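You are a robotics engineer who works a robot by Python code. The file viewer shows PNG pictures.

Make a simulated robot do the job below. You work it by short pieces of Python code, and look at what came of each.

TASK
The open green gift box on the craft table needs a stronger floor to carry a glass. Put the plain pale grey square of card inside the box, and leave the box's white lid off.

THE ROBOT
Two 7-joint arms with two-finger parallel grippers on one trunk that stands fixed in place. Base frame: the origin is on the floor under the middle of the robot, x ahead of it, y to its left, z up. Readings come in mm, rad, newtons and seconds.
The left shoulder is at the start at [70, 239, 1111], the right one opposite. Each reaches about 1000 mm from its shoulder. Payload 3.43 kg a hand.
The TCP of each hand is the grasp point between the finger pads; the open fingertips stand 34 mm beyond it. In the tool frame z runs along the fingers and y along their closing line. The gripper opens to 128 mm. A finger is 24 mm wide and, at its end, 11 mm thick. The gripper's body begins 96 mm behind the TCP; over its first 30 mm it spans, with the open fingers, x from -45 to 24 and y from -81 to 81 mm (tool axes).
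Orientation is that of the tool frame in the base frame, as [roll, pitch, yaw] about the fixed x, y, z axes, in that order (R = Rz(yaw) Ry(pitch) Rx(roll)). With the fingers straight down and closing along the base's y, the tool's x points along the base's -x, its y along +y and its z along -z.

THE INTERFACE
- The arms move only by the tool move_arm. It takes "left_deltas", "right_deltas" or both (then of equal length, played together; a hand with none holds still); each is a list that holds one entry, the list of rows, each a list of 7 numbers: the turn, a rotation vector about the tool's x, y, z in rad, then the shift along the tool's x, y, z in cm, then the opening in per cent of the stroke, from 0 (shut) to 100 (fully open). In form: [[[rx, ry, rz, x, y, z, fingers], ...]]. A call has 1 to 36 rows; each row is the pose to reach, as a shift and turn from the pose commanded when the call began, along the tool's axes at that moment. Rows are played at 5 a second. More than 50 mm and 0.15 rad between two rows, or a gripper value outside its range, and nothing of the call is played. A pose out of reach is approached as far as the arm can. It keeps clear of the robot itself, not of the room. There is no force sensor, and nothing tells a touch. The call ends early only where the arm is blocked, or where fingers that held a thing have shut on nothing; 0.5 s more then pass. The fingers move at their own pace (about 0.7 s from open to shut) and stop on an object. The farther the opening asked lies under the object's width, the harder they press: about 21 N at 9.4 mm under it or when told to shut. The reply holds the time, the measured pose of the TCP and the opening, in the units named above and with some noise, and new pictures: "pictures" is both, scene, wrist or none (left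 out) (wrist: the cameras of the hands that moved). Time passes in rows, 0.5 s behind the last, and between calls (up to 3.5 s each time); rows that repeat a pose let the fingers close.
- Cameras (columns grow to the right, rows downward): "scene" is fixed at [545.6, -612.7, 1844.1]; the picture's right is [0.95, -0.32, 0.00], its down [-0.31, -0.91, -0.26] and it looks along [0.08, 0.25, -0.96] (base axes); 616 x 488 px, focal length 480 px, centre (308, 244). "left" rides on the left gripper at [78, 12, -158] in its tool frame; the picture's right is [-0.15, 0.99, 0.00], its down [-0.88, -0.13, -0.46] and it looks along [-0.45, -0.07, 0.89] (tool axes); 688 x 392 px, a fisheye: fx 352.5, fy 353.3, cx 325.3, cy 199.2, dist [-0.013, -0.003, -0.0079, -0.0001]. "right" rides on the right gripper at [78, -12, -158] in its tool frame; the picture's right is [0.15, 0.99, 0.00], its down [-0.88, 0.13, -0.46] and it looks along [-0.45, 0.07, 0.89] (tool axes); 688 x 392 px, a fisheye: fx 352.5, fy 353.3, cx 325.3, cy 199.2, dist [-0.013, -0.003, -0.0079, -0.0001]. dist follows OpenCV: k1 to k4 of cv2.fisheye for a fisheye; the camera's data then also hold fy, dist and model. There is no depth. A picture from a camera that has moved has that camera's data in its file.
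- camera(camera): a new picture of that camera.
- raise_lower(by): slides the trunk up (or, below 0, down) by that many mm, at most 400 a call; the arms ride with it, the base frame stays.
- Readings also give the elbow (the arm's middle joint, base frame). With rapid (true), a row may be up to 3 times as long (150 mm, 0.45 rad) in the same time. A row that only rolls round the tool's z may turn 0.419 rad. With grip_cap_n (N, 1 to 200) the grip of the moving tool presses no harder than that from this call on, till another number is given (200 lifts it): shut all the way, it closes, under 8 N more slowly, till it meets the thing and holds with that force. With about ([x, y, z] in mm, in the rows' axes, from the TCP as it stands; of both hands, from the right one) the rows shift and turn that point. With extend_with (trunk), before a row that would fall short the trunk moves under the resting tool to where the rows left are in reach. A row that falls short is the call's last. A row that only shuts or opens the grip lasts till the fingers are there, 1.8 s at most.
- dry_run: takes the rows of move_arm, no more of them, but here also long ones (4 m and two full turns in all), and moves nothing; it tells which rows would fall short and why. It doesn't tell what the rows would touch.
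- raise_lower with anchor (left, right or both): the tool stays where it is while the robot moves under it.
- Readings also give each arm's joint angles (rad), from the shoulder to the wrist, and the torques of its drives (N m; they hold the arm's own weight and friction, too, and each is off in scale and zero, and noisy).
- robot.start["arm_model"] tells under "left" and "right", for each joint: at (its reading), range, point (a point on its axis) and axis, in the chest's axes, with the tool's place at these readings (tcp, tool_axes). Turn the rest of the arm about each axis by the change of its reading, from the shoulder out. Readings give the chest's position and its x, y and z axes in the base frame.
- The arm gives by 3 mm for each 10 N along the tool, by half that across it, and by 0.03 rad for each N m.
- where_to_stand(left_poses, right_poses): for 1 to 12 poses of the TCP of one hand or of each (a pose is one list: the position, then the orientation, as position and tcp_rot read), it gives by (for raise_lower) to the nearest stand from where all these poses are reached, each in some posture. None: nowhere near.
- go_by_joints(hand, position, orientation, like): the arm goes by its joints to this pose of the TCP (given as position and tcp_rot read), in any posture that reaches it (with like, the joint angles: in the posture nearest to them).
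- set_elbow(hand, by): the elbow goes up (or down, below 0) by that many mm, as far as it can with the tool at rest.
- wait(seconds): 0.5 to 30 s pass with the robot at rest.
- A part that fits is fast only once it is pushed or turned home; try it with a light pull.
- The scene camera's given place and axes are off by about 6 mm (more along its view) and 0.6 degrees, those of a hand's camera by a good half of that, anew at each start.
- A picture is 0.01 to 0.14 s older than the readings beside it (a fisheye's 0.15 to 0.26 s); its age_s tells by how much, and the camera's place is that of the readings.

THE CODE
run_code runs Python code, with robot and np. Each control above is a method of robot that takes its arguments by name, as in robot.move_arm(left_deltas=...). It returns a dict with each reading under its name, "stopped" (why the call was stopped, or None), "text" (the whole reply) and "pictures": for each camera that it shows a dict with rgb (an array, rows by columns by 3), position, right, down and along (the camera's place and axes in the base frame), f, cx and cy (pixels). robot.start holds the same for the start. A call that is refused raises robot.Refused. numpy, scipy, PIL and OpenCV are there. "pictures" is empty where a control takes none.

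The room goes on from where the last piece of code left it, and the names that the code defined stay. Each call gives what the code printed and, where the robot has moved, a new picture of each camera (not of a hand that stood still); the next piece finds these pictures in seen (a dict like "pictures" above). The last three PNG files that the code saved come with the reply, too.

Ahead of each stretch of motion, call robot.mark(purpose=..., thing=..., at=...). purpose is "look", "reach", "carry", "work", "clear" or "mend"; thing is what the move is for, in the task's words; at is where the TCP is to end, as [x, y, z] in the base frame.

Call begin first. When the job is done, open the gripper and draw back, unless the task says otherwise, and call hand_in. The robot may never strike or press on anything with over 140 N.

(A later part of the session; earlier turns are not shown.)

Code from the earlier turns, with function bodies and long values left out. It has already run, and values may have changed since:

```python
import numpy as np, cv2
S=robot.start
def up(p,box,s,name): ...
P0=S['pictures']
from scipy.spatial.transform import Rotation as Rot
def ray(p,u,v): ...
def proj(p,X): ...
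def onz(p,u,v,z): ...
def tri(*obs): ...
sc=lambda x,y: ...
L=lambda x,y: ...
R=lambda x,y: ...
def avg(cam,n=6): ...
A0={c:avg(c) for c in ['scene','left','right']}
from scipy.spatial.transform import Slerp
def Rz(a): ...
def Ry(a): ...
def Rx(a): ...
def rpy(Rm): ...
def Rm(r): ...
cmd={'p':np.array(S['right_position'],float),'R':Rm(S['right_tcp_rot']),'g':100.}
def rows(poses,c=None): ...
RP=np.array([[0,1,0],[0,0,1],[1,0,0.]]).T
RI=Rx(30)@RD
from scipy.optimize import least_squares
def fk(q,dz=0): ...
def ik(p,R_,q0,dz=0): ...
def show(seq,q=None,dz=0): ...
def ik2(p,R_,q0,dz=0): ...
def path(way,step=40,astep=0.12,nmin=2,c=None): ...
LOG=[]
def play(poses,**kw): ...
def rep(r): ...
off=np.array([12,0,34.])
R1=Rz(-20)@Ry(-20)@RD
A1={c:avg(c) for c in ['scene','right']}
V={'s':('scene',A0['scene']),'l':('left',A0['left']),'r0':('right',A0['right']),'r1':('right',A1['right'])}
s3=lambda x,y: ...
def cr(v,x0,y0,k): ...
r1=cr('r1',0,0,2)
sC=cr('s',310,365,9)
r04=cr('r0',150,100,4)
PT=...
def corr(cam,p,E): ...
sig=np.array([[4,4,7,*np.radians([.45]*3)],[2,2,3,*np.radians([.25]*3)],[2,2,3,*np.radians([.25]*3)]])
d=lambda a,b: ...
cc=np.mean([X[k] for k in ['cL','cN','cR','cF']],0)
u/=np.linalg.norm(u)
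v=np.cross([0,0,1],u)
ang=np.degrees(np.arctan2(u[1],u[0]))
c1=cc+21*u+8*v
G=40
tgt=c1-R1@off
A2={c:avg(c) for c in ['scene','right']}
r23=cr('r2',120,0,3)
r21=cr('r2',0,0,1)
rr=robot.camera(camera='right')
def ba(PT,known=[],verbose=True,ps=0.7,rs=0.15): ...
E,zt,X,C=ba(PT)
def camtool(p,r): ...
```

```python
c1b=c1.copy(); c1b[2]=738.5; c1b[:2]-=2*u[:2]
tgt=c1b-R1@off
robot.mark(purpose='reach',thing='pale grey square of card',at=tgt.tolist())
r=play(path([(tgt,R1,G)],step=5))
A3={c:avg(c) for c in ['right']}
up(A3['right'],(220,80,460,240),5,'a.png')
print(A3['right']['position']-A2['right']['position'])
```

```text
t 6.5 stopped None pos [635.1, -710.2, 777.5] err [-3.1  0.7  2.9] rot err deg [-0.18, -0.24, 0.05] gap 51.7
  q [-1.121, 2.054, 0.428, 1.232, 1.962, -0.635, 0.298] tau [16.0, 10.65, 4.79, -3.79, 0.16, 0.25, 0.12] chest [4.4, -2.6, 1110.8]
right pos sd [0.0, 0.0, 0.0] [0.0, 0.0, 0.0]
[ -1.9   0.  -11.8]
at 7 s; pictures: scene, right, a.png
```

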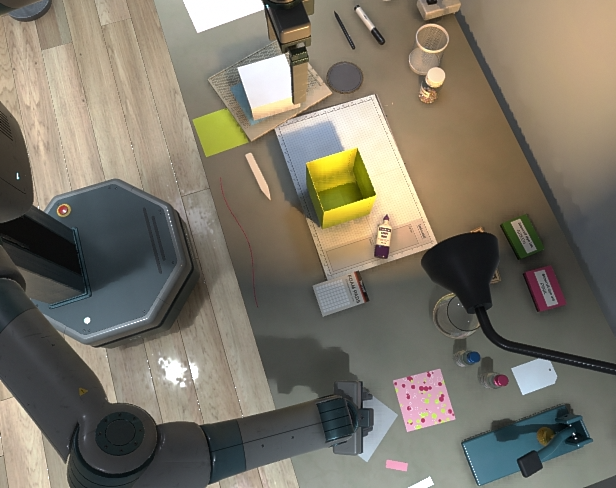

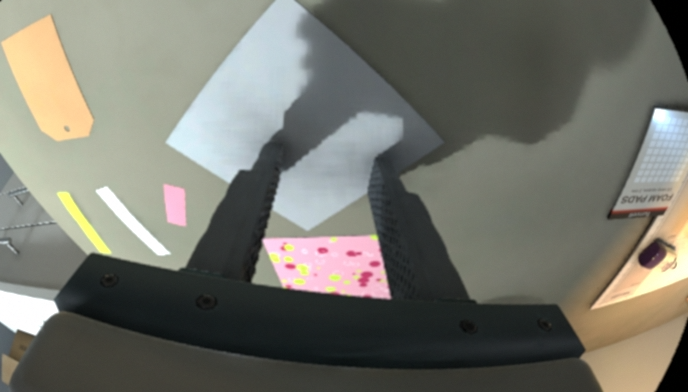

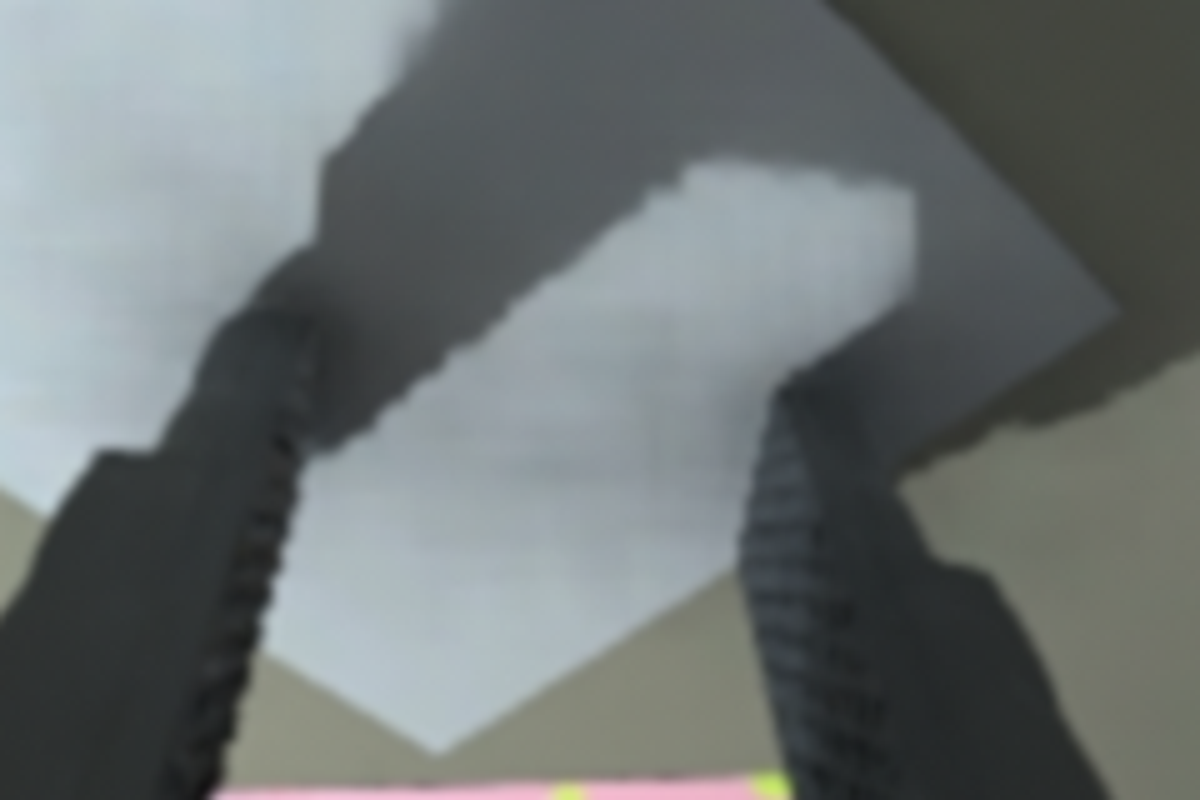

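```python
print('edge',[onz(C['s'],*s3(*q)[1:],741) for q in [(178,570),(325,1070),(450,1463)]],[onz(C['r0'],*r04(*q)[1:],741) for q in [(100,62),(400,98),(700,138),(1000,186)]])
cc=np.mean([X[k] for k in ['cL','cN','cR','cF']],0)
ccF=np.array([481,-620,cc[2]]); p_start=cmd['p'].copy(); rel=p_start-cc
def drag(t,dz=-1.5):
    Rr=Rz(-35*t); return (cc+(ccF-cc)*t+Rr@rel+[0,0,dz],Rr@R1,G)
print(robot.dry_run(right_deltas=[rows([drag(t) for t in np.linspace(0,1,12)])])['text'])
robot.mark(purpose='work',thing='pale grey square of card',at=drag(1)[0].tolist())
r=play([drag(t) for t in [0.005,.03,.08,.15,.23,.31,.39,.46,.5]])
```

```text
edge [array([ 458.5, -105.2,  741. ]), array([ 457.1, -527.4,  741. ]), array([ 462.4, -810.6,  741. ])] [array([ 459.9, -700.9,  741. ]), array([ 462.4, -570.2,  741. ]), array([ 462.8, -449.1,  741. ]), array([ 463.2, -325.4,  741. ])]
every row is in reach
t 8.9 stopped None pos [567.9, -660.6, 776.6] err [-1.5  0.7  3.5] rot err deg [-0.27, -0.22, 0.02] gap 51.7
  q [-0.831, 2.135, 0.024, 1.628, 1.566, -0.52, 1.157] tau [10.6, 12.69, 2.72, -1.41, 0.47, -0.3, 0.07] chest [4.9, -2.3, 1110.7]
at 9 s; pictures: scene, right
```

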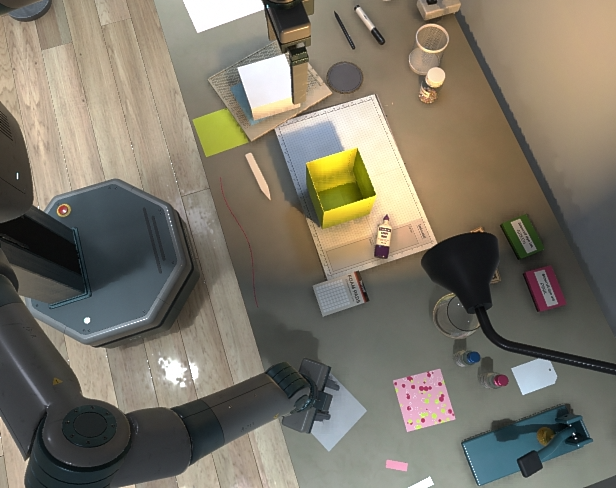

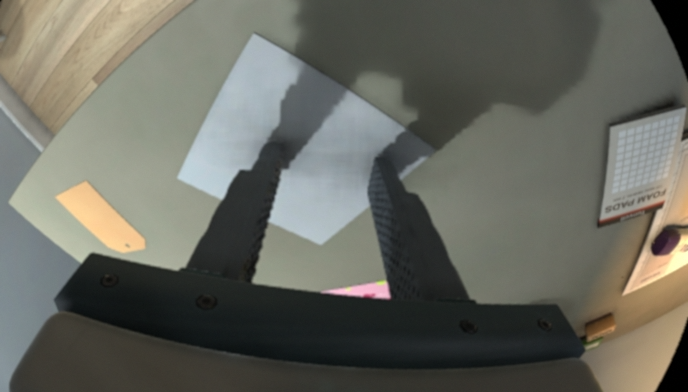

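```python
A4={c:avg(c) for c in ['right','scene']}
def cardpose(pix,p,z=741):
    P=np.array([onz(p,a,b,z) for a,b in pix]); c=P.mean(0); uu=P[0]-P[1]+P[3]-P[2]; vv=P[1]-P[2]+P[0]-P[3]; uu=uu+np.cross(vv,[0,0,1])
    a=np.degrees(np.arctan2(uu[1],uu[0])); print(P,'centre',c,'ang',round(a,2),'sides',np.linalg.norm(P-np.roll(P,1,0),axis=1)); return c,a
c3,a3=cardpose([(444,141.7),(287,-7),(166,142),(307.5,231)],corr('right',A3['right'],E))
c4,a4=cardpose([(436.5,151),(253,32),(177,178),(321,245.5)],corr('right',A4['right'],E))
for r_,c_,a_ in [(LOG[2],c3,a3),(LOG[3],c4,a4)]:
    R_=Rm(r_['right_tcp_rot'])
    for sg in (-1,1):
        t=np.array(r_['right_position'])+R_@[12,sg*29,34]; print(t,Rz(-a_)@(t-c_))
up(A4['right'],(120,0,560,330),3,'a.png')
```

```text
right pos sd [0.0, 0.0, 0.0] [0.0, 0.0, 0.0]
scene pos sd [0.0, 0.0, 0.0] [0.0, 0.0, 0.0]
[[ 641.8 -644.6  741. ]
 [ 546.6 -710.2  741. ]
 [ 612.8 -807.6  741. ]
 [ 709.7 -740.9  741. ]] centre [ 627.7 -725.8  741. ] ang 34.6 sides [117.9 115.6 117.8 117.6]
[[ 596.2 -606.   741. ]
 [ 489.7 -657.5  741. ]
 [ 541.3 -762.5  741. ]
 [ 646.9 -711.7  741. ]] centre [ 568.5 -684.4  741. ] ang 25.83 sides [117.2 118.3 117.  117.2]
[ 625.7 -737.7  741.5] [-8.4 -8.6  0.5]
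[ 645.5 -683.2  741.4] [38.8 25.   0.4]
[ 550.7 -684.   740.6] [-15.9   8.2  -0.4]
[ 586.  -638.   740.5] [36.  34.2 -0.5]
at 9 s; pictures: a.png
```

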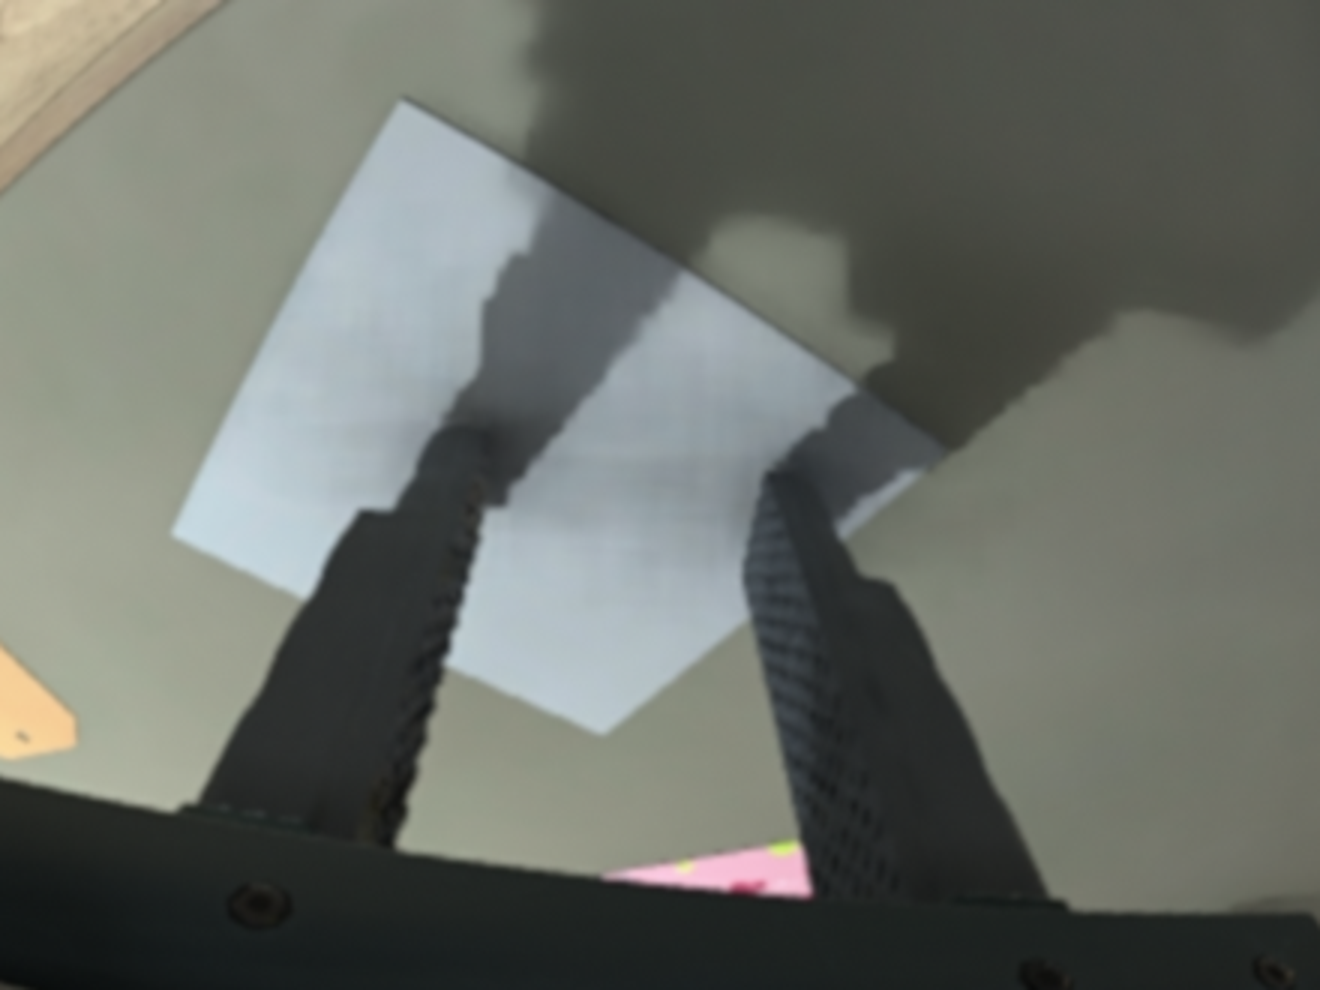

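```python
def seg(shift,turn,dz,ts):
    p0=cmd['p'].copy(); R0=cmd['R'].copy(); piv=p0+R0@off
    return [(piv+np.array([*shift,0])*t+Rz(turn*t)@(p0-piv)+[0,0,dz],Rz(turn*t)@R0,G) for t in ts]
ps=seg((-45,12),-24,-1.5,[.02,.1,.22,.36,.5,.64,.78,.92,1])
print(robot.dry_run(right_deltas=[rows(ps)])['text'])
robot.mark(purpose='work',thing='pale grey square of card',at=ps[-1][0].tolist())
r=play(ps)
A5={c:avg(c) for c in ['right','scene']}
up(A5['right'],(120,0,560,330),3,'a.png')
```

```text
every row is in reach
t 11.2 stopped None pos [523.3, -648.8, 777.2] err [-1.2  0.4  5.6] rot err deg [-0.16, -0.18, 0.08] gap 51.7
  q [-0.778, 2.183, -0.058, 1.765, 1.415, -0.625, 1.775] tau [11.59, 12.57, 1.32, -1.36, 0.51, -0.49, 0.04] chest [5.1, -2.1, 1110.6]
right pos sd [0.0, 0.0, 0.0] [0.0, 0.0, 0.0]
scene pos sd [0.0, 0.0, 0.0] [0.0, 0.0, 0.0]
at 11 s; pictures: scene, right, a.png
```

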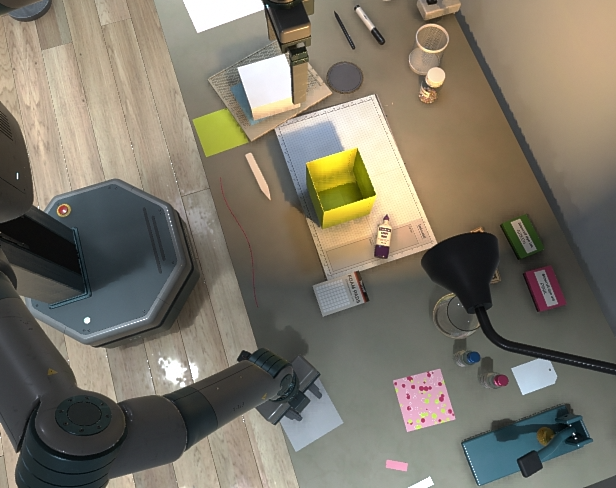

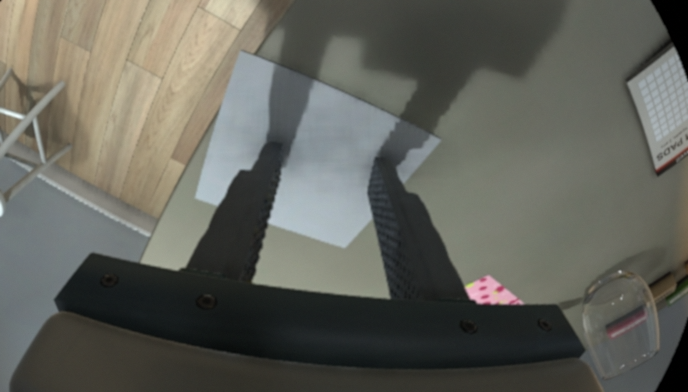

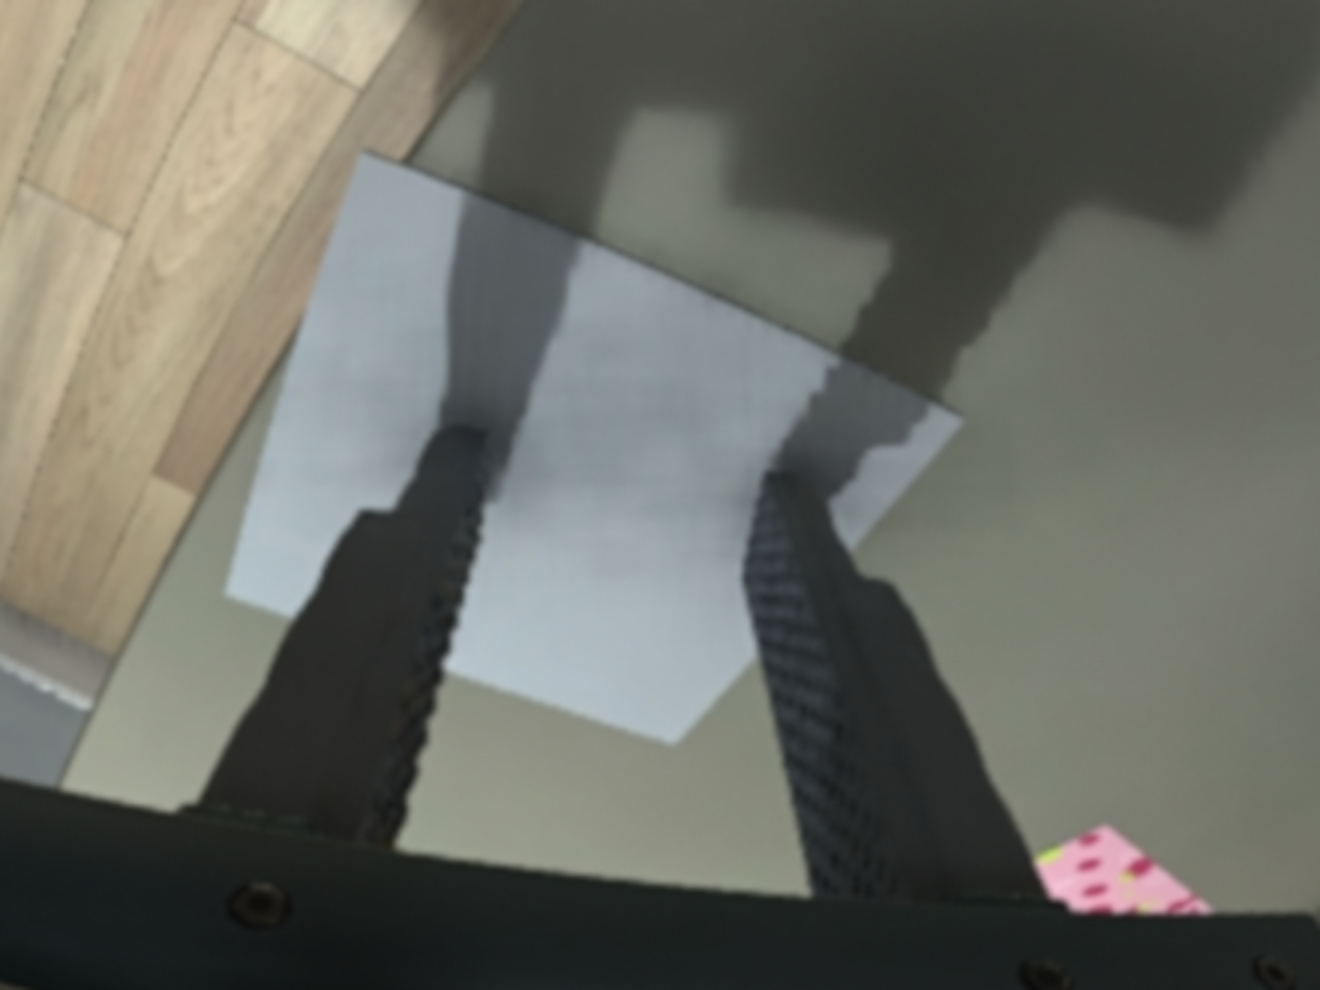

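```python
px=lambda x,y:r23(x,y)[1:]
p5=corr('right',A5['right'],E)
c5,a5=cardpose([px(966,417),px(361,149),px(225,595),px(677,746)],p5)
print('edge',[onz(p5,*px(*q),740) for q in [(522,0),(408,160),(290,345),(195,495),(62,785)]])
def tips(r_,c_,a_):
    R_=Rm(r_['right_tcp_rot'])
    for sg in (-1,1):
        t=np.array(r_['right_position'])+R_@[12,sg*(r_['right_finger_gap']/2+3),34]; print(t,Rz(-a_)@(t-c_))
tips(LOG[-1],c5,a5)
```

```text
[[ 567.1 -603.6  741. ]
 [ 451.6 -626.7  741. ]
 [ 474.6 -743.   741. ]
 [ 591.3 -720.3  741. ]] centre [ 521.1 -673.4  741. ] ang 11.28 sides [119.2 117.9 118.6 118.9]
edge [array([ 459.1, -591.4,  740. ]), array([ 459.1, -624.5,  740. ]), array([ 459.1, -669.6,  740. ]), array([ 457.2, -718. ,  740. ]), array([ 459. , -875.5,  740. ])]
[ 498.2 -663.   741.1] [-20.4  14.7   0.1]
[ 548.9 -635.4  741.2] [34.7 31.8  0.2]
at 11 s; pictures: none, as the robot has not moved
```

```python
ps=seg((-32,6),-15,0.3,[.05,.2,.38,.56,.74,.9,1])
robot.mark(purpose='work',thing='pale grey square of card',at=ps[-1][0].tolist())
r=play(ps)
A6={c:avg(c) for c in ['right','scene']}
up(A6['right'],(120,0,560,330),3,'a.png')
```

```text
t 13.3 stopped None pos [490.8, -642.0, 777.0] err [-1.8  1.2  5.1] rot err deg [-0.16, -0.07, -0.01] gap 51.5
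  q [-0.752, 2.183, -0.075, 1.829, 1.403, -0.723, 2.061] tau [10.8, 11.78, 1.32, -0.23, 0.5, -0.49, 0.11] chest [5.0, -2.0, 1110.5]
right pos sd [0.0, 0.0, 0.0] [0.0, 0.0, 0.0]
scene pos sd [0.0, 0.0, 0.0] [0.0, 0.0, 0.0]
at 13 s; pictures: scene, right, a.png
```

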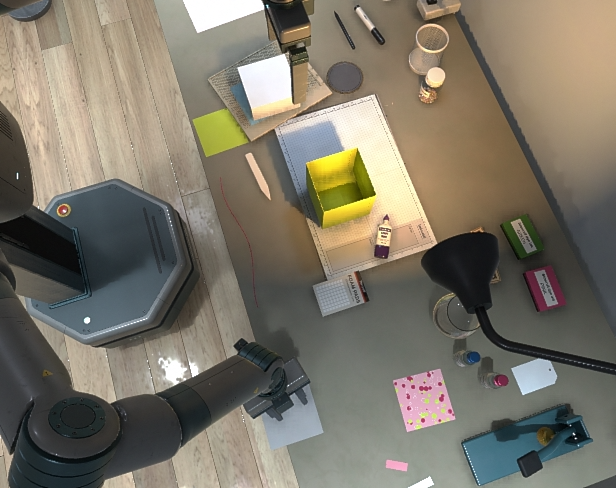

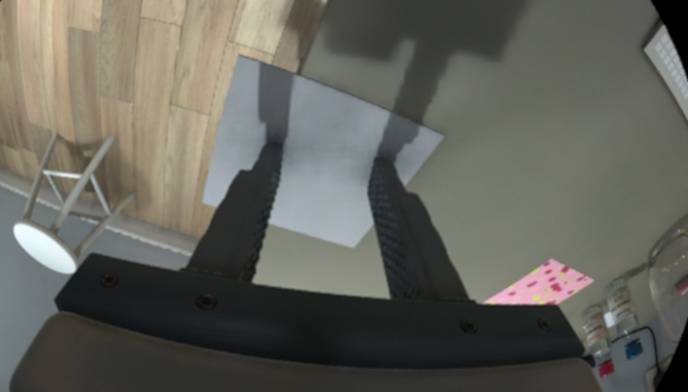

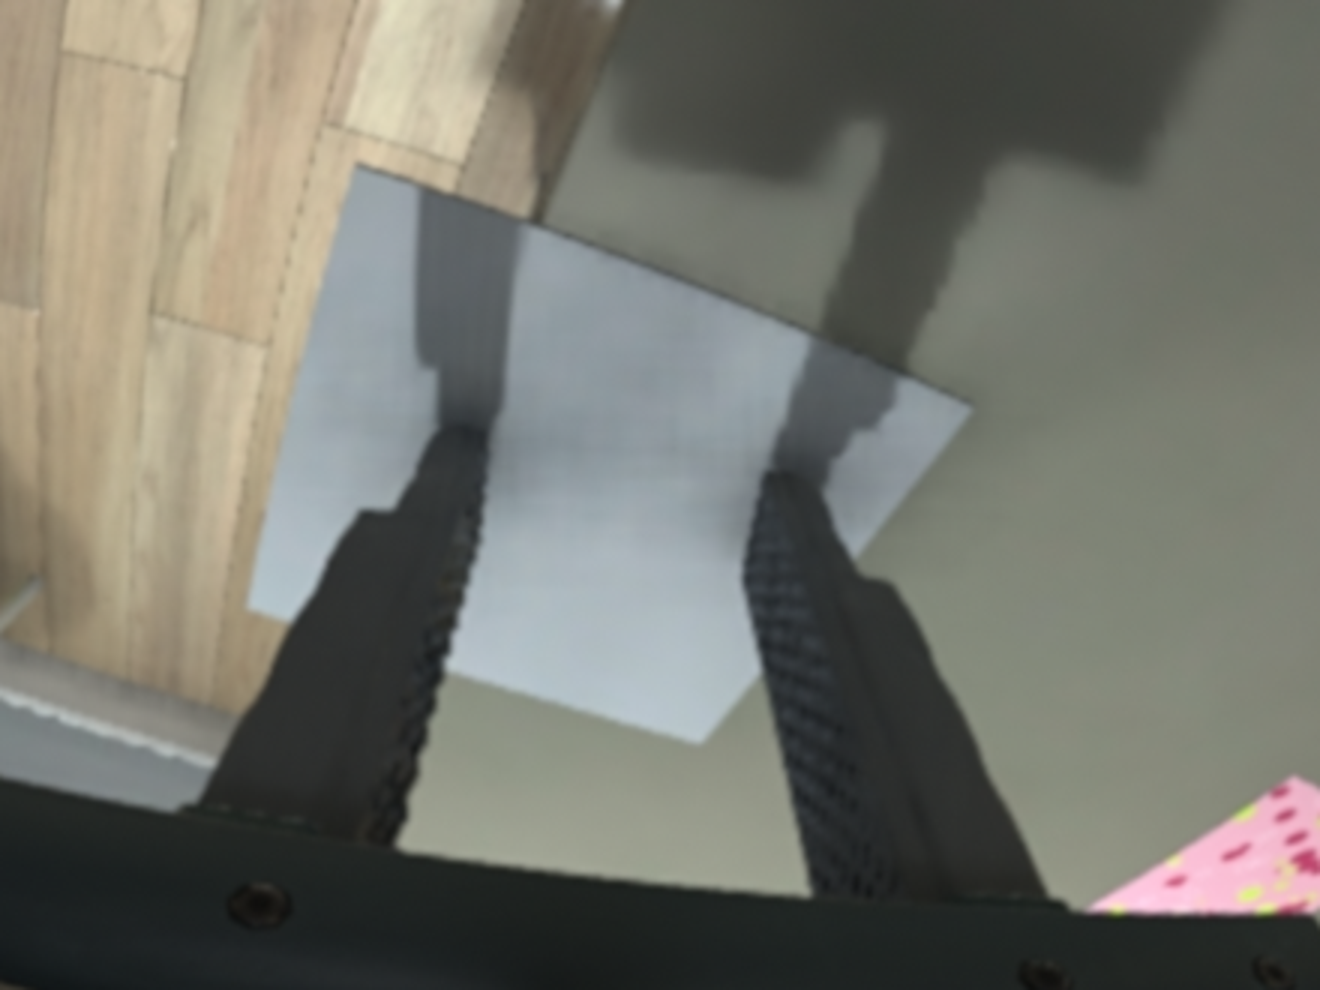

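```python
p6=corr('right',A6['right'],E)
c6,a6=cardpose([px(976,404),px(356,164),px(248,609),px(702,745)],p6)
print('edge',[onz(p6,*px(*q),740) for q in [(628,0),(540,220),(236,718)]])
tips(LOG[-1],c6,a6)
RPp=Rz(a6)@RP; u6=Rz(a6)@[1,0,0]
mid=c6-59*u6; mid[2]=740.6; print(mid)
prep=mid-u6*(34+18)
sl=Slerp([0,1],Rot.from_matrix([cmd['R'],RPp]))
way=[(cmd['p']+[0,0,18],cmd['R'],G),(cmd['p']+[-35,-8,32],sl(.25).as_matrix(),38),(prep+[12,5,35],sl(.72).as_matrix(),32),(prep,RPp,28)]
ps=path(way,step=25,astep=.125); print(len(ps))
for p,R_,g in ps:
    T=np.array([p+R_@[x,y*(g*.64+11),34] for x in (-12,12) for y in (-1,1)]); lo=T[np.argmin(T[:,2])]; print(p,'tips xmax',T[:,0].max().round(),'lowest',lo)
rest=[(prep+u6*42,RPp,28),(prep+u6*42+[0,0,110],RPp,0),((650,-300,1050),RI,0),((753,-280,1010),RI,0),((753,-240,865),RI,0)]
print(robot.dry_run(right_deltas=[rows(ps+rest)])['text'])
show(ps[::3]+rest,LOG[-1]['right_joint angles'])
```

```text
[[ 544.2 -604.5  741. ]
 [ 427.6 -603.2  741. ]
 [ 425.7 -720.3  741. ]
 [ 542.7 -722.6  741. ]] centre [ 485.1 -662.7  741. ] ang -0.85 sides [118.1 116.6 117.1 117. ]
edge [array([ 458.5, -562.8,  740. ]), array([ 459.1, -603.1,  740. ]), array([ 426.8, -769.1,  740. ])]
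[ 463.  -649.1  740.9] [-22.3  13.2  -0.1]
[ 518.9 -635.7  741. ] [33.4 27.4 -0. ]
[ 426.1 -661.8  740.6]
15
[ 492.6 -643.2  785.7] tips xmax 534.0 lowest [ 457.1 -652.1  749.6]
[ 489.5 -644.1  795.4] tips xmax 532.0 lowest [ 457.5 -652.1  756.3]
[ 478.4 -647.   800.7] tips xmax 524.0 lowest [ 451.5 -653.7  758. ]
[ 464.6 -650.1  803.4] tips xmax 511.0 lowest [ 443.1 -655.4  757.9]
[ 452.6 -651.7  803.6] tips xmax 501.0 lowest [ 436.9 -655.5  756. ]
[ 439.9 -652.6  801.7] tips xmax 488.0 lowest [ 430.2 -654.7  752.8]
[ 426.2 -653.4  797.9] tips xmax 475.0 lowest [ 422.6 -653.7  748.6]
[ 412.9 -654.   792.9] tips xmax 461.0 lowest [ 415.3 -652.6  744. ]
[ 400.8 -654.6  787. ] tips xmax 448.0 lowest [ 409.1 -651.5  739.2]
[ 391.2 -655.3  780.7] tips xmax 437.0 lowest [ 405.2 -650.4  734.8]
[ 385.1 -656.2  774.2] tips xmax 429.0 lowest [ 404.4 -649.7  731. ]
[ 380.5 -657.4  766.4] tips xmax 422.0 lowest [ 404.7 -649.3  726.6]
[ 376.7 -658.8  756.9] tips xmax 416.0 lowest [ 405.4 -649.2  721. ]
[ 374.5 -660.2  746.2] tips xmax 410.0 lowest [ 406.9 -649.4  714.8]
[ 374.1 -661.   740.6] tips xmax 408.0 lowest [ 407.9 -673.5  711.7]
right hand would fall short: row 18, 19, 20 (row 18: joint 2, 7 at its end (1 is at the shoulder); short by 29.0 mm and 0.105 rad; another posture of the arm reaches the last pose; with extend_with the robot looks for a place from which the rows are in reach)
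[ 492.6 -643.2  785.7] [-0.75, 2.19, -0.07, 1.81, 1.45, -0.73, 2.01] 0.0 [ 260.2 -589.9 1268.4]
[ 464.6 -650.1  803.4] [-0.29, 1.98, -0.42, 1.99, 1.02, -0.58, 2.25] 0.0 [ 141.7 -637.5 1253.8]
[ 426.2 -653.4  797.9] [0.47, 1.89, -1.22, 2.08, 0.25, -0.37, 2.8] 0.0 [  32.1 -655.9 1208.3]
[ 391.2 -655.3  780.7] [1.69, 2.06, -2.28, 2.02, -0.3, -0.15, 3.0] 0.0 [-105.2 -629.6 1067.6]
[ 376.7 -658.8  756.9] [2.26, 2.44, -2.49, 1.83, -0.41, 0.27, 2.83] 0.0 [-157.2 -532.2  892.4]
[ 416.1 -661.6  740.6] [2.52, 2.53, -2.55, 1.65, -0.4, 0.44, 2.74] 0.0 [-108.5 -500.3  819.1]
[ 416.1 -661.6  850.6] [2.31, 2.4, -2.4, 1.89, -0.34, 0.25, 2.89] 0.0 [-136.3 -545.2  889.6]
[ 650 -300 1050] [-0.71, 2.57, 0.28, 1.43, -0.06, 1.1, 3.0] 12.3 [ 330.5 -464.7 1366.1]
[ 753 -280 1010] [-1.05, 2.57, 0.61, 1.07, -0.19, 1.18, 3.0] 32.8 [ 402.  -456.8 1272.4]
[ 753 -240  865] [-1.15, 2.57, 0.56, 1.31, -0.19, 0.79, 3.0] 40.1 [ 416.9 -457.8 1235.4]
at 13 s; pictures: scene
```

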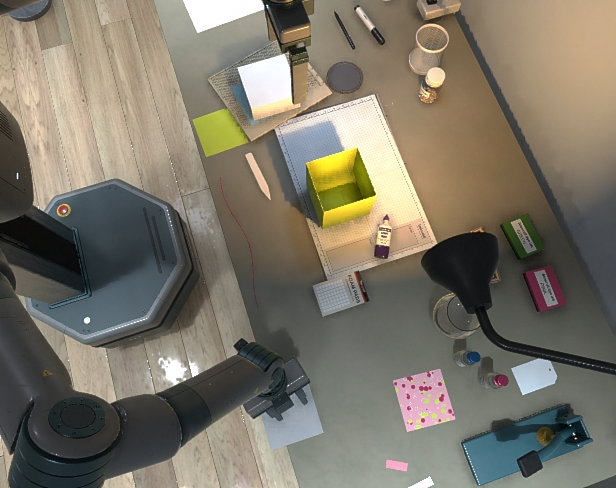

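```python
qn=np.array(LOG[-1]['right_joint angles'])
way=[(cmd['p']+[0,0,22],cmd['R'],G),(cmd['p']+[-42,-8,44],sl(.25).as_matrix(),38),(prep+[0,5,45],sl(.72).as_matrix(),32),(prep,RPp,28)]
psA=path(way,step=25,astep=.125)
# variant: orientation taken from a joint-space blend
qe,e=ik(prep,RPp,np.array([-.4,1.6,-.9,1.7,1.55,1.25,1.45])); print(qe.round(2).tolist(),e)
Rj=lambda t:fk(qn+(qe-qn)*t)[1]
def orth(M): u_,_,vt=np.linalg.svd(M); return u_@vt
wayB=[(cmd['p']+[0,0,22],cmd['R'],G),(cmd['p']+[-42,-8,44],orth(Rj(.25)),38),((410,-655,815),orth(Rj(.5)),35),(prep+[0,5,45],orth(Rj(.72)),32),(prep,RPp,28)]
psB=path(wayB,step=25,astep=.125)
print([Rj(t)[:,2].round(2).tolist() for t in (0,.25,.5,.72,1)],[sl(t).as_matrix()[:,2].round(2).tolist() for t in (0,.25,.5,.72,1)])
g0=prep+u6*42
rests={'direct':[(g0,RPp,28),(g0+[0,0,110],RPp,0),((650,-300,1050),RI,0),((753,-280,1010),RI,0),((753,-240,865),RI,0)],
'pitchfirst':[(g0,RPp,28),(g0+[0,0,50],RPp,0),((480,-600,920),Ry(45)@RP,0),((580,-480,1020),Rz(20)@Ry(80)@RP,0),((700,-320,1040),RI,0),((753,-280,1010),RI,0),((753,-240,865),RI,0)],
'pitchfirst2':[(g0,RPp,28),(g0+[0,0,50],RPp,0),((480,-620,920),Rz(-10)@Ry(45)@RP,0),((560,-500,1020),Ry(90)@RP,0),((700,-320,1040),RI,0),((753,-280,1010),RI,0),((753,-240,865),RI,0)],
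'yawfirst':[(g0,RPp,28),(g0+[0,0,50],RPp,0),((480,-550,900),Rz(30)@Ry(10)@RP,0),((580,-420,1000),Rz(60)@Ry(30)@RP,0),((700,-320,1040),RI,0),((753,-280,1010),RI,0),((753,-240,865),RI,0)]}
for n,ps in [('A',psA),('B',psB)]:
    for k,rest in rests.items(): print(n,len(ps),k,robot.dry_run(right_deltas=[rows(ps+rest)])['text'][:150])
show(psB[::2],qn)
```

```text
[-0.44, 1.55, -0.93, 1.68, 1.6, 1.38, 1.44] 0.0029034382385084204
[[0.08, -0.34, -0.94], [0.36, -0.03, -0.93], [0.68, 0.14, -0.72], [0.89, 0.14, -0.43], [1.0, -0.01, -0.0]] [[0.08, -0.33, -0.94], [0.43, -0.23, -0.87], [0.73, -0.13, -0.67], [0.91, -0.06, -0.41], [1.0, -0.01, 0.0]]
A 15 direct right hand would fall short: row 18, 19, 20 (row 18: joint 2, 7 at its end (1 is at the shoulder); short by 29.0 mm and 0.105 rad; another posture of 
A 15 pitchfirst every row is in reach
A 15 pitchfirst2 every row is in reach
A 15 yawfirst right hand would fall short: row 20, 21, 22 (row 20: joint 2, 7 at its end (1 is at the shoulder); short by 20.0 mm and 0.087 rad; another posture of 
B 16 direct every row is in reach
B 16 pitchfirst right hand would fall short: row 23 (row 23: joint 1, 2 at its end (1 is at the shoulder); short by 123.0 mm and 0.0 rad; another posture of the arm r
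B 16 pitchfirst2 right hand would fall short: row 23 (row 23: joint 1, 2 at its end (1 is at the shoulder); short by 123.0 mm and 0.0 rad; another posture of the arm r
B 16 yawfirst every row is in reach
[ 492.6 -643.2  785.8] [-0.75, 2.19, -0.07, 1.81, 1.45, -0.73, 2.01] 0.0 [ 260.1 -589.9 1268.5]
[ 479.5 -646.   808.5] [-0.48, 2.06, -0.22, 1.86, 1.49, -0.65, 1.87] 0.0 [ 187.4 -620.6 1268.6]
[ 450.2 -651.2  815.9] [-0.11, 1.98, -0.59, 1.89, 1.68, -0.44, 1.59] 0.0 [ 112.6 -638.8 1261.9]
[ 427.1 -653.8  815.6] [0.3, 1.94, -1.02, 1.92, 1.95, -0.23, 1.22] 0.0 [  46.5 -648.8 1238.1]
[ 403.2 -655.2  813.4] [1.09, 1.94, -1.69, 1.92, 2.32, -0.22, 0.68] 0.0 [ -43.1 -650.3 1164.9]
[ 376.4 -655.8  792.2] [1.77, 2.12, -2.22, 1.9, 2.46, -0.28, 0.32] 0.0 [-124.8 -617.9 1050.6]
[ 374.1 -657.2  770.3] [2.17, 2.35, -2.41, 1.83, 2.46, -0.37, 0.1] 0.0 [-154.2 -558.6  929.5]
[ 374.1 -660.1  746.8] [2.42, 2.57, -2.45, 1.72, 2.59, -0.49, -0.23] 0.0 [-143.6 -489.9  833.8]
at 13 s; pictures: scene
```

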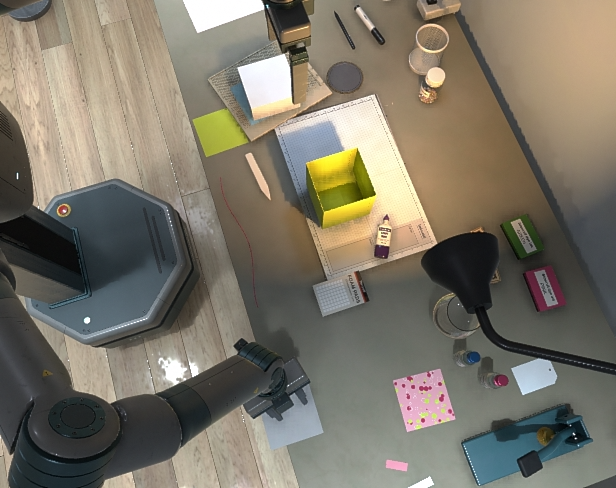

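```python
for p,R_,g in psB:
    T=np.array([p+R_@[x,y*(g*.64+11),34] for x in (-12,12) for y in (-1,1)]); print(round(min(np.hypot(max(426-t[0],0),max(t[2]-741,0)) for t in T)),end=' ')
robot.mark(purpose='reach',thing='pale grey square of card',at=prep.tolist())
r=play(psB)
A7={c:avg(c) for c in ['right','scene']}
up(A7['right'],(120,0,560,330),3,'a.png'); up(A7['scene'],(160,350,350,488),7,'b.png')
```

```text
9 21 26 29 30 28 28 29 31 33 35 31 27 23 20 18 t 17.7 stopped None pos [373.8, -660.1, 742.0] err [-0.3  0.9  1.4] rot err deg [-0.06, 0.13, 0.12] gap 36.6
  q [2.4, 2.56, -2.491, 1.7, 2.831, -0.489, -0.468] tau [-8.5, -15.97, 6.29, 5.95, 0.52, -0.46, 0.06] chest [2.2, -2.9, 1110.9]
right pos sd [0.0, 0.0, 0.0] [0.0, 0.0, 0.0]
scene pos sd [0.0, 0.0, 0.0] [0.0, 0.0, 0.0]
at 18 s; pictures: scene, right, a.png, b.png
```

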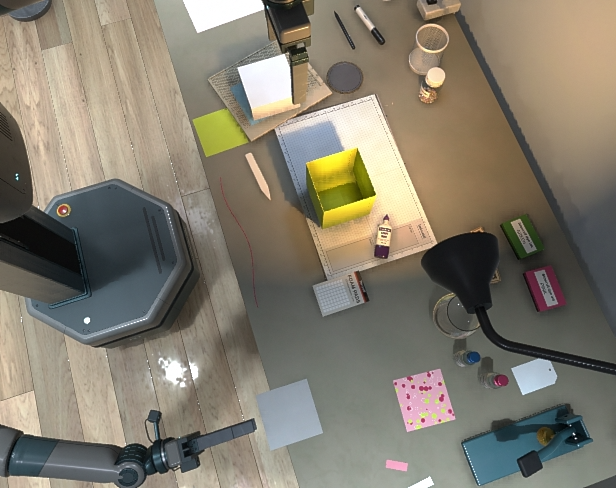

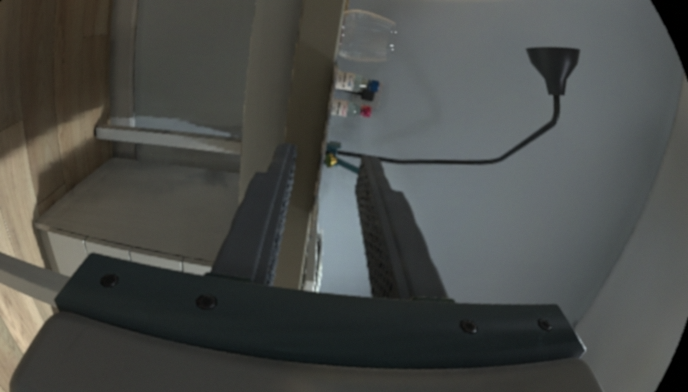

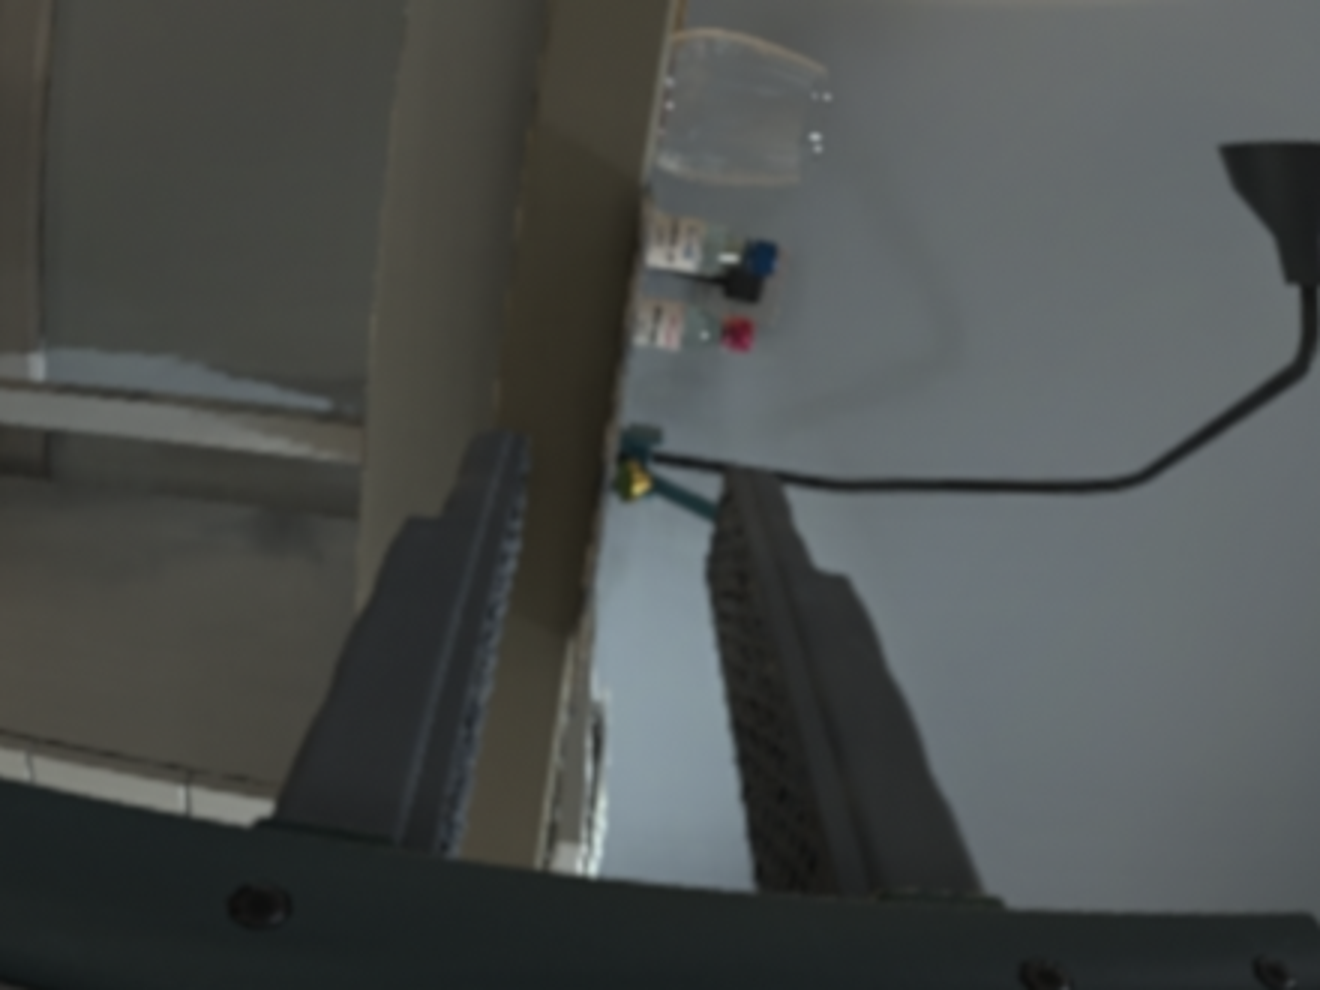

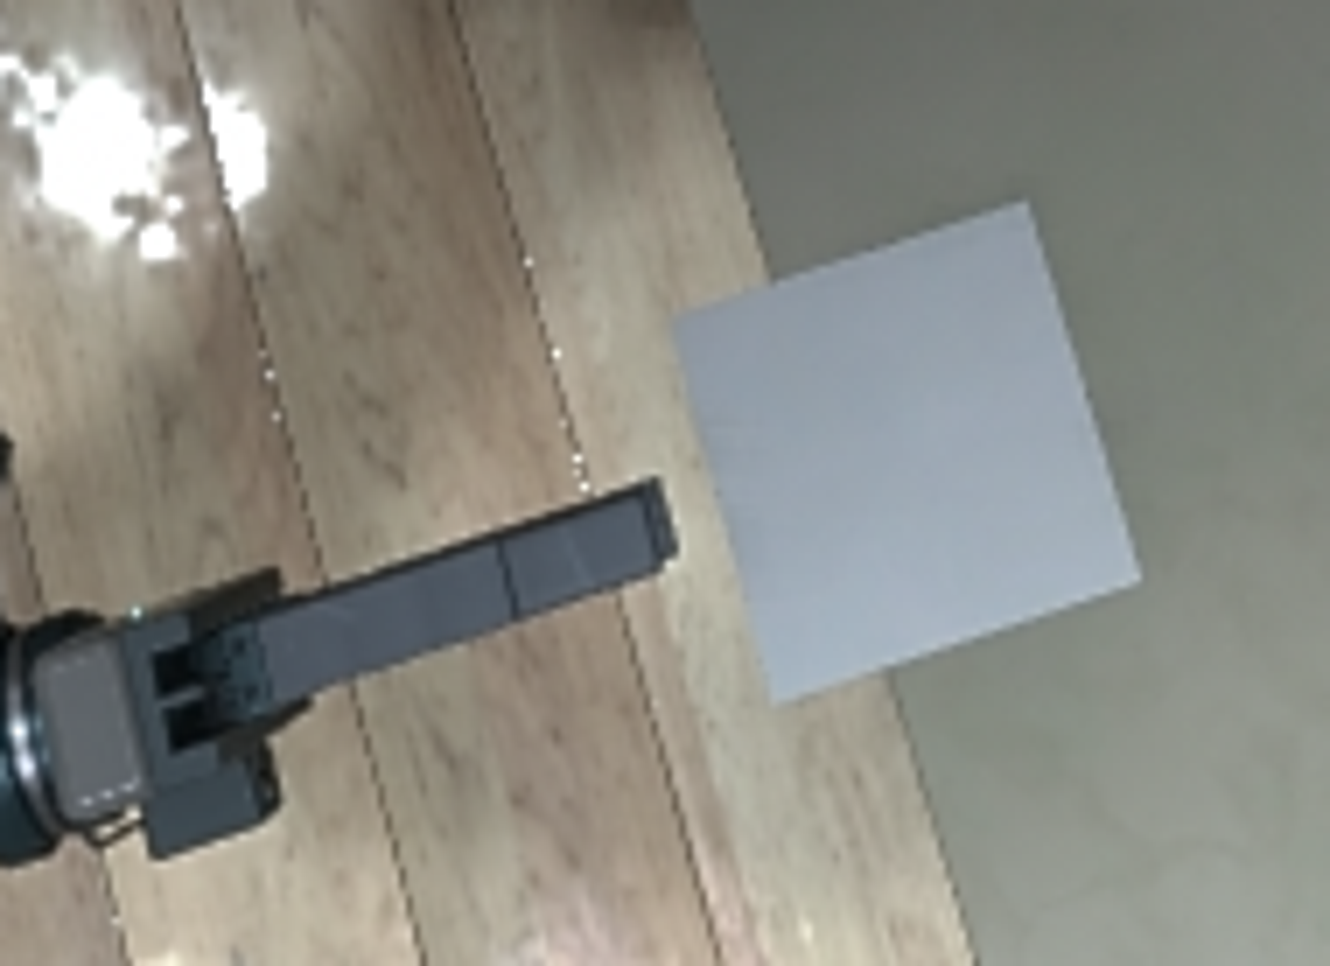

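```python
s7=cr('s',160,350,7); q_=lambda x,y:s7(x,y)[1:]
c7,a7=cardpose([q_(1028,200),q_(671,315),q_(775,706),q_(1143,580)],C['s'])
print('table edge',onz(C['s'],*q_(770,283),740),onz(C['s'],*q_(890,670),740))
print('finger end',[onz(C['s'],*q_(*t),724) for t in [(657,477),(680,552)]],'upper finger',[onz(C['s'],*q_(*t),771) for t in [(498,540),(518,618)]])
p7=corr('right',A7['right'],E)
def onx(p,u_,v_,x): o,d_=ray(p,u_,v_); return o+d_*(x-o[0])/d_[0]
print('card near edge',[onx(p7,*px(*t),426.5) for t in [(654,186),(622,400),(590,610)]])
print('table edge',[onx(p7,*px(*t),459) for t in [(672,0),(648,160),(567,645),(538,860)]])
g0=mid-u6*(34-25)
print(robot.dry_run(right_deltas=[rows([(g0,RPp,20)]+rests['direct'][1:])])['text'])
```

```text
[[ 545.2 -606.5  741. ]
 [ 428.1 -604.   741. ]
 [ 425.4 -722.9  741. ]
 [ 543.3 -724.4  741. ]] centre [ 485.5 -664.4  741. ] ang -1.05 sides [117.9 117.2 118.9 117.9]
table edge [ 460.3 -604.6  740. ] [ 461.6 -724.4  740. ]
finger end [array([ 408. , -649.1,  724. ]), array([ 408.5, -672.6,  724. ])] upper finger [array([ 363.6, -649.5,  771. ]), array([ 363.2, -672.4,  771. ])]
card near edge [array([ 426.5, -601.7,  739.4]), array([ 426.5, -645.9,  739.9]), array([ 426.5, -694.9,  740.1])]
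table edge [array([ 459., -562.,  738.]), array([ 459. , -599. ,  738.5]), array([ 459. , -723.8,  737. ]), array([ 459. , -800.1,  737.6])]
every row is in reach
at 18 s; pictures: scene
```

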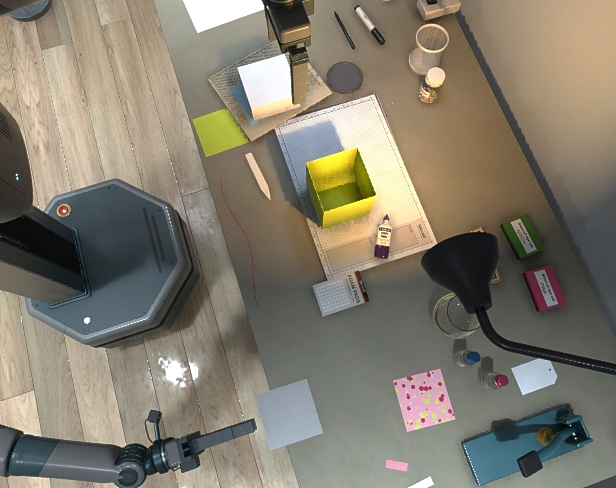

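```python
g0=np.array([417.0,-664.0,740.0]); RPp=Rz(-1.0)@RP
robot.mark(purpose='reach',thing='pale grey square of card',at=g0.tolist())
ps=path([(g0,RPp,16)],step=12)+[(g0,RPp,0)]
r=play(ps)
A8={c:avg(c) for c in ['right','scene']}
up(A8['right'],(120,0,560,330),3,'a.png'); up(A8['scene'],(160,350,350,488),7,'b.png')
```

```text
t 19.5 stopped None pos [415.5, -663.1, 741.9] err [-1.5  0.9  1.9] rot err deg [0.06, -0.05, -0.08] gap 0.7
  q [2.52, 2.555, -2.517, 1.67, 2.674, -0.452, -0.342] tau [-5.82, -16.74, 6.4, 6.57, 0.57, -0.41, 0.18] chest [2.6, -2.9, 1111.7]
right pos sd [0.0, 0.0, 0.0] [0.0, 0.0, 0.0]
scene pos sd [0.0, 0.0, 0.0] [0.0, 0.0, 0.0]
at 19 s; pictures: scene, right, a.png, b.png
```

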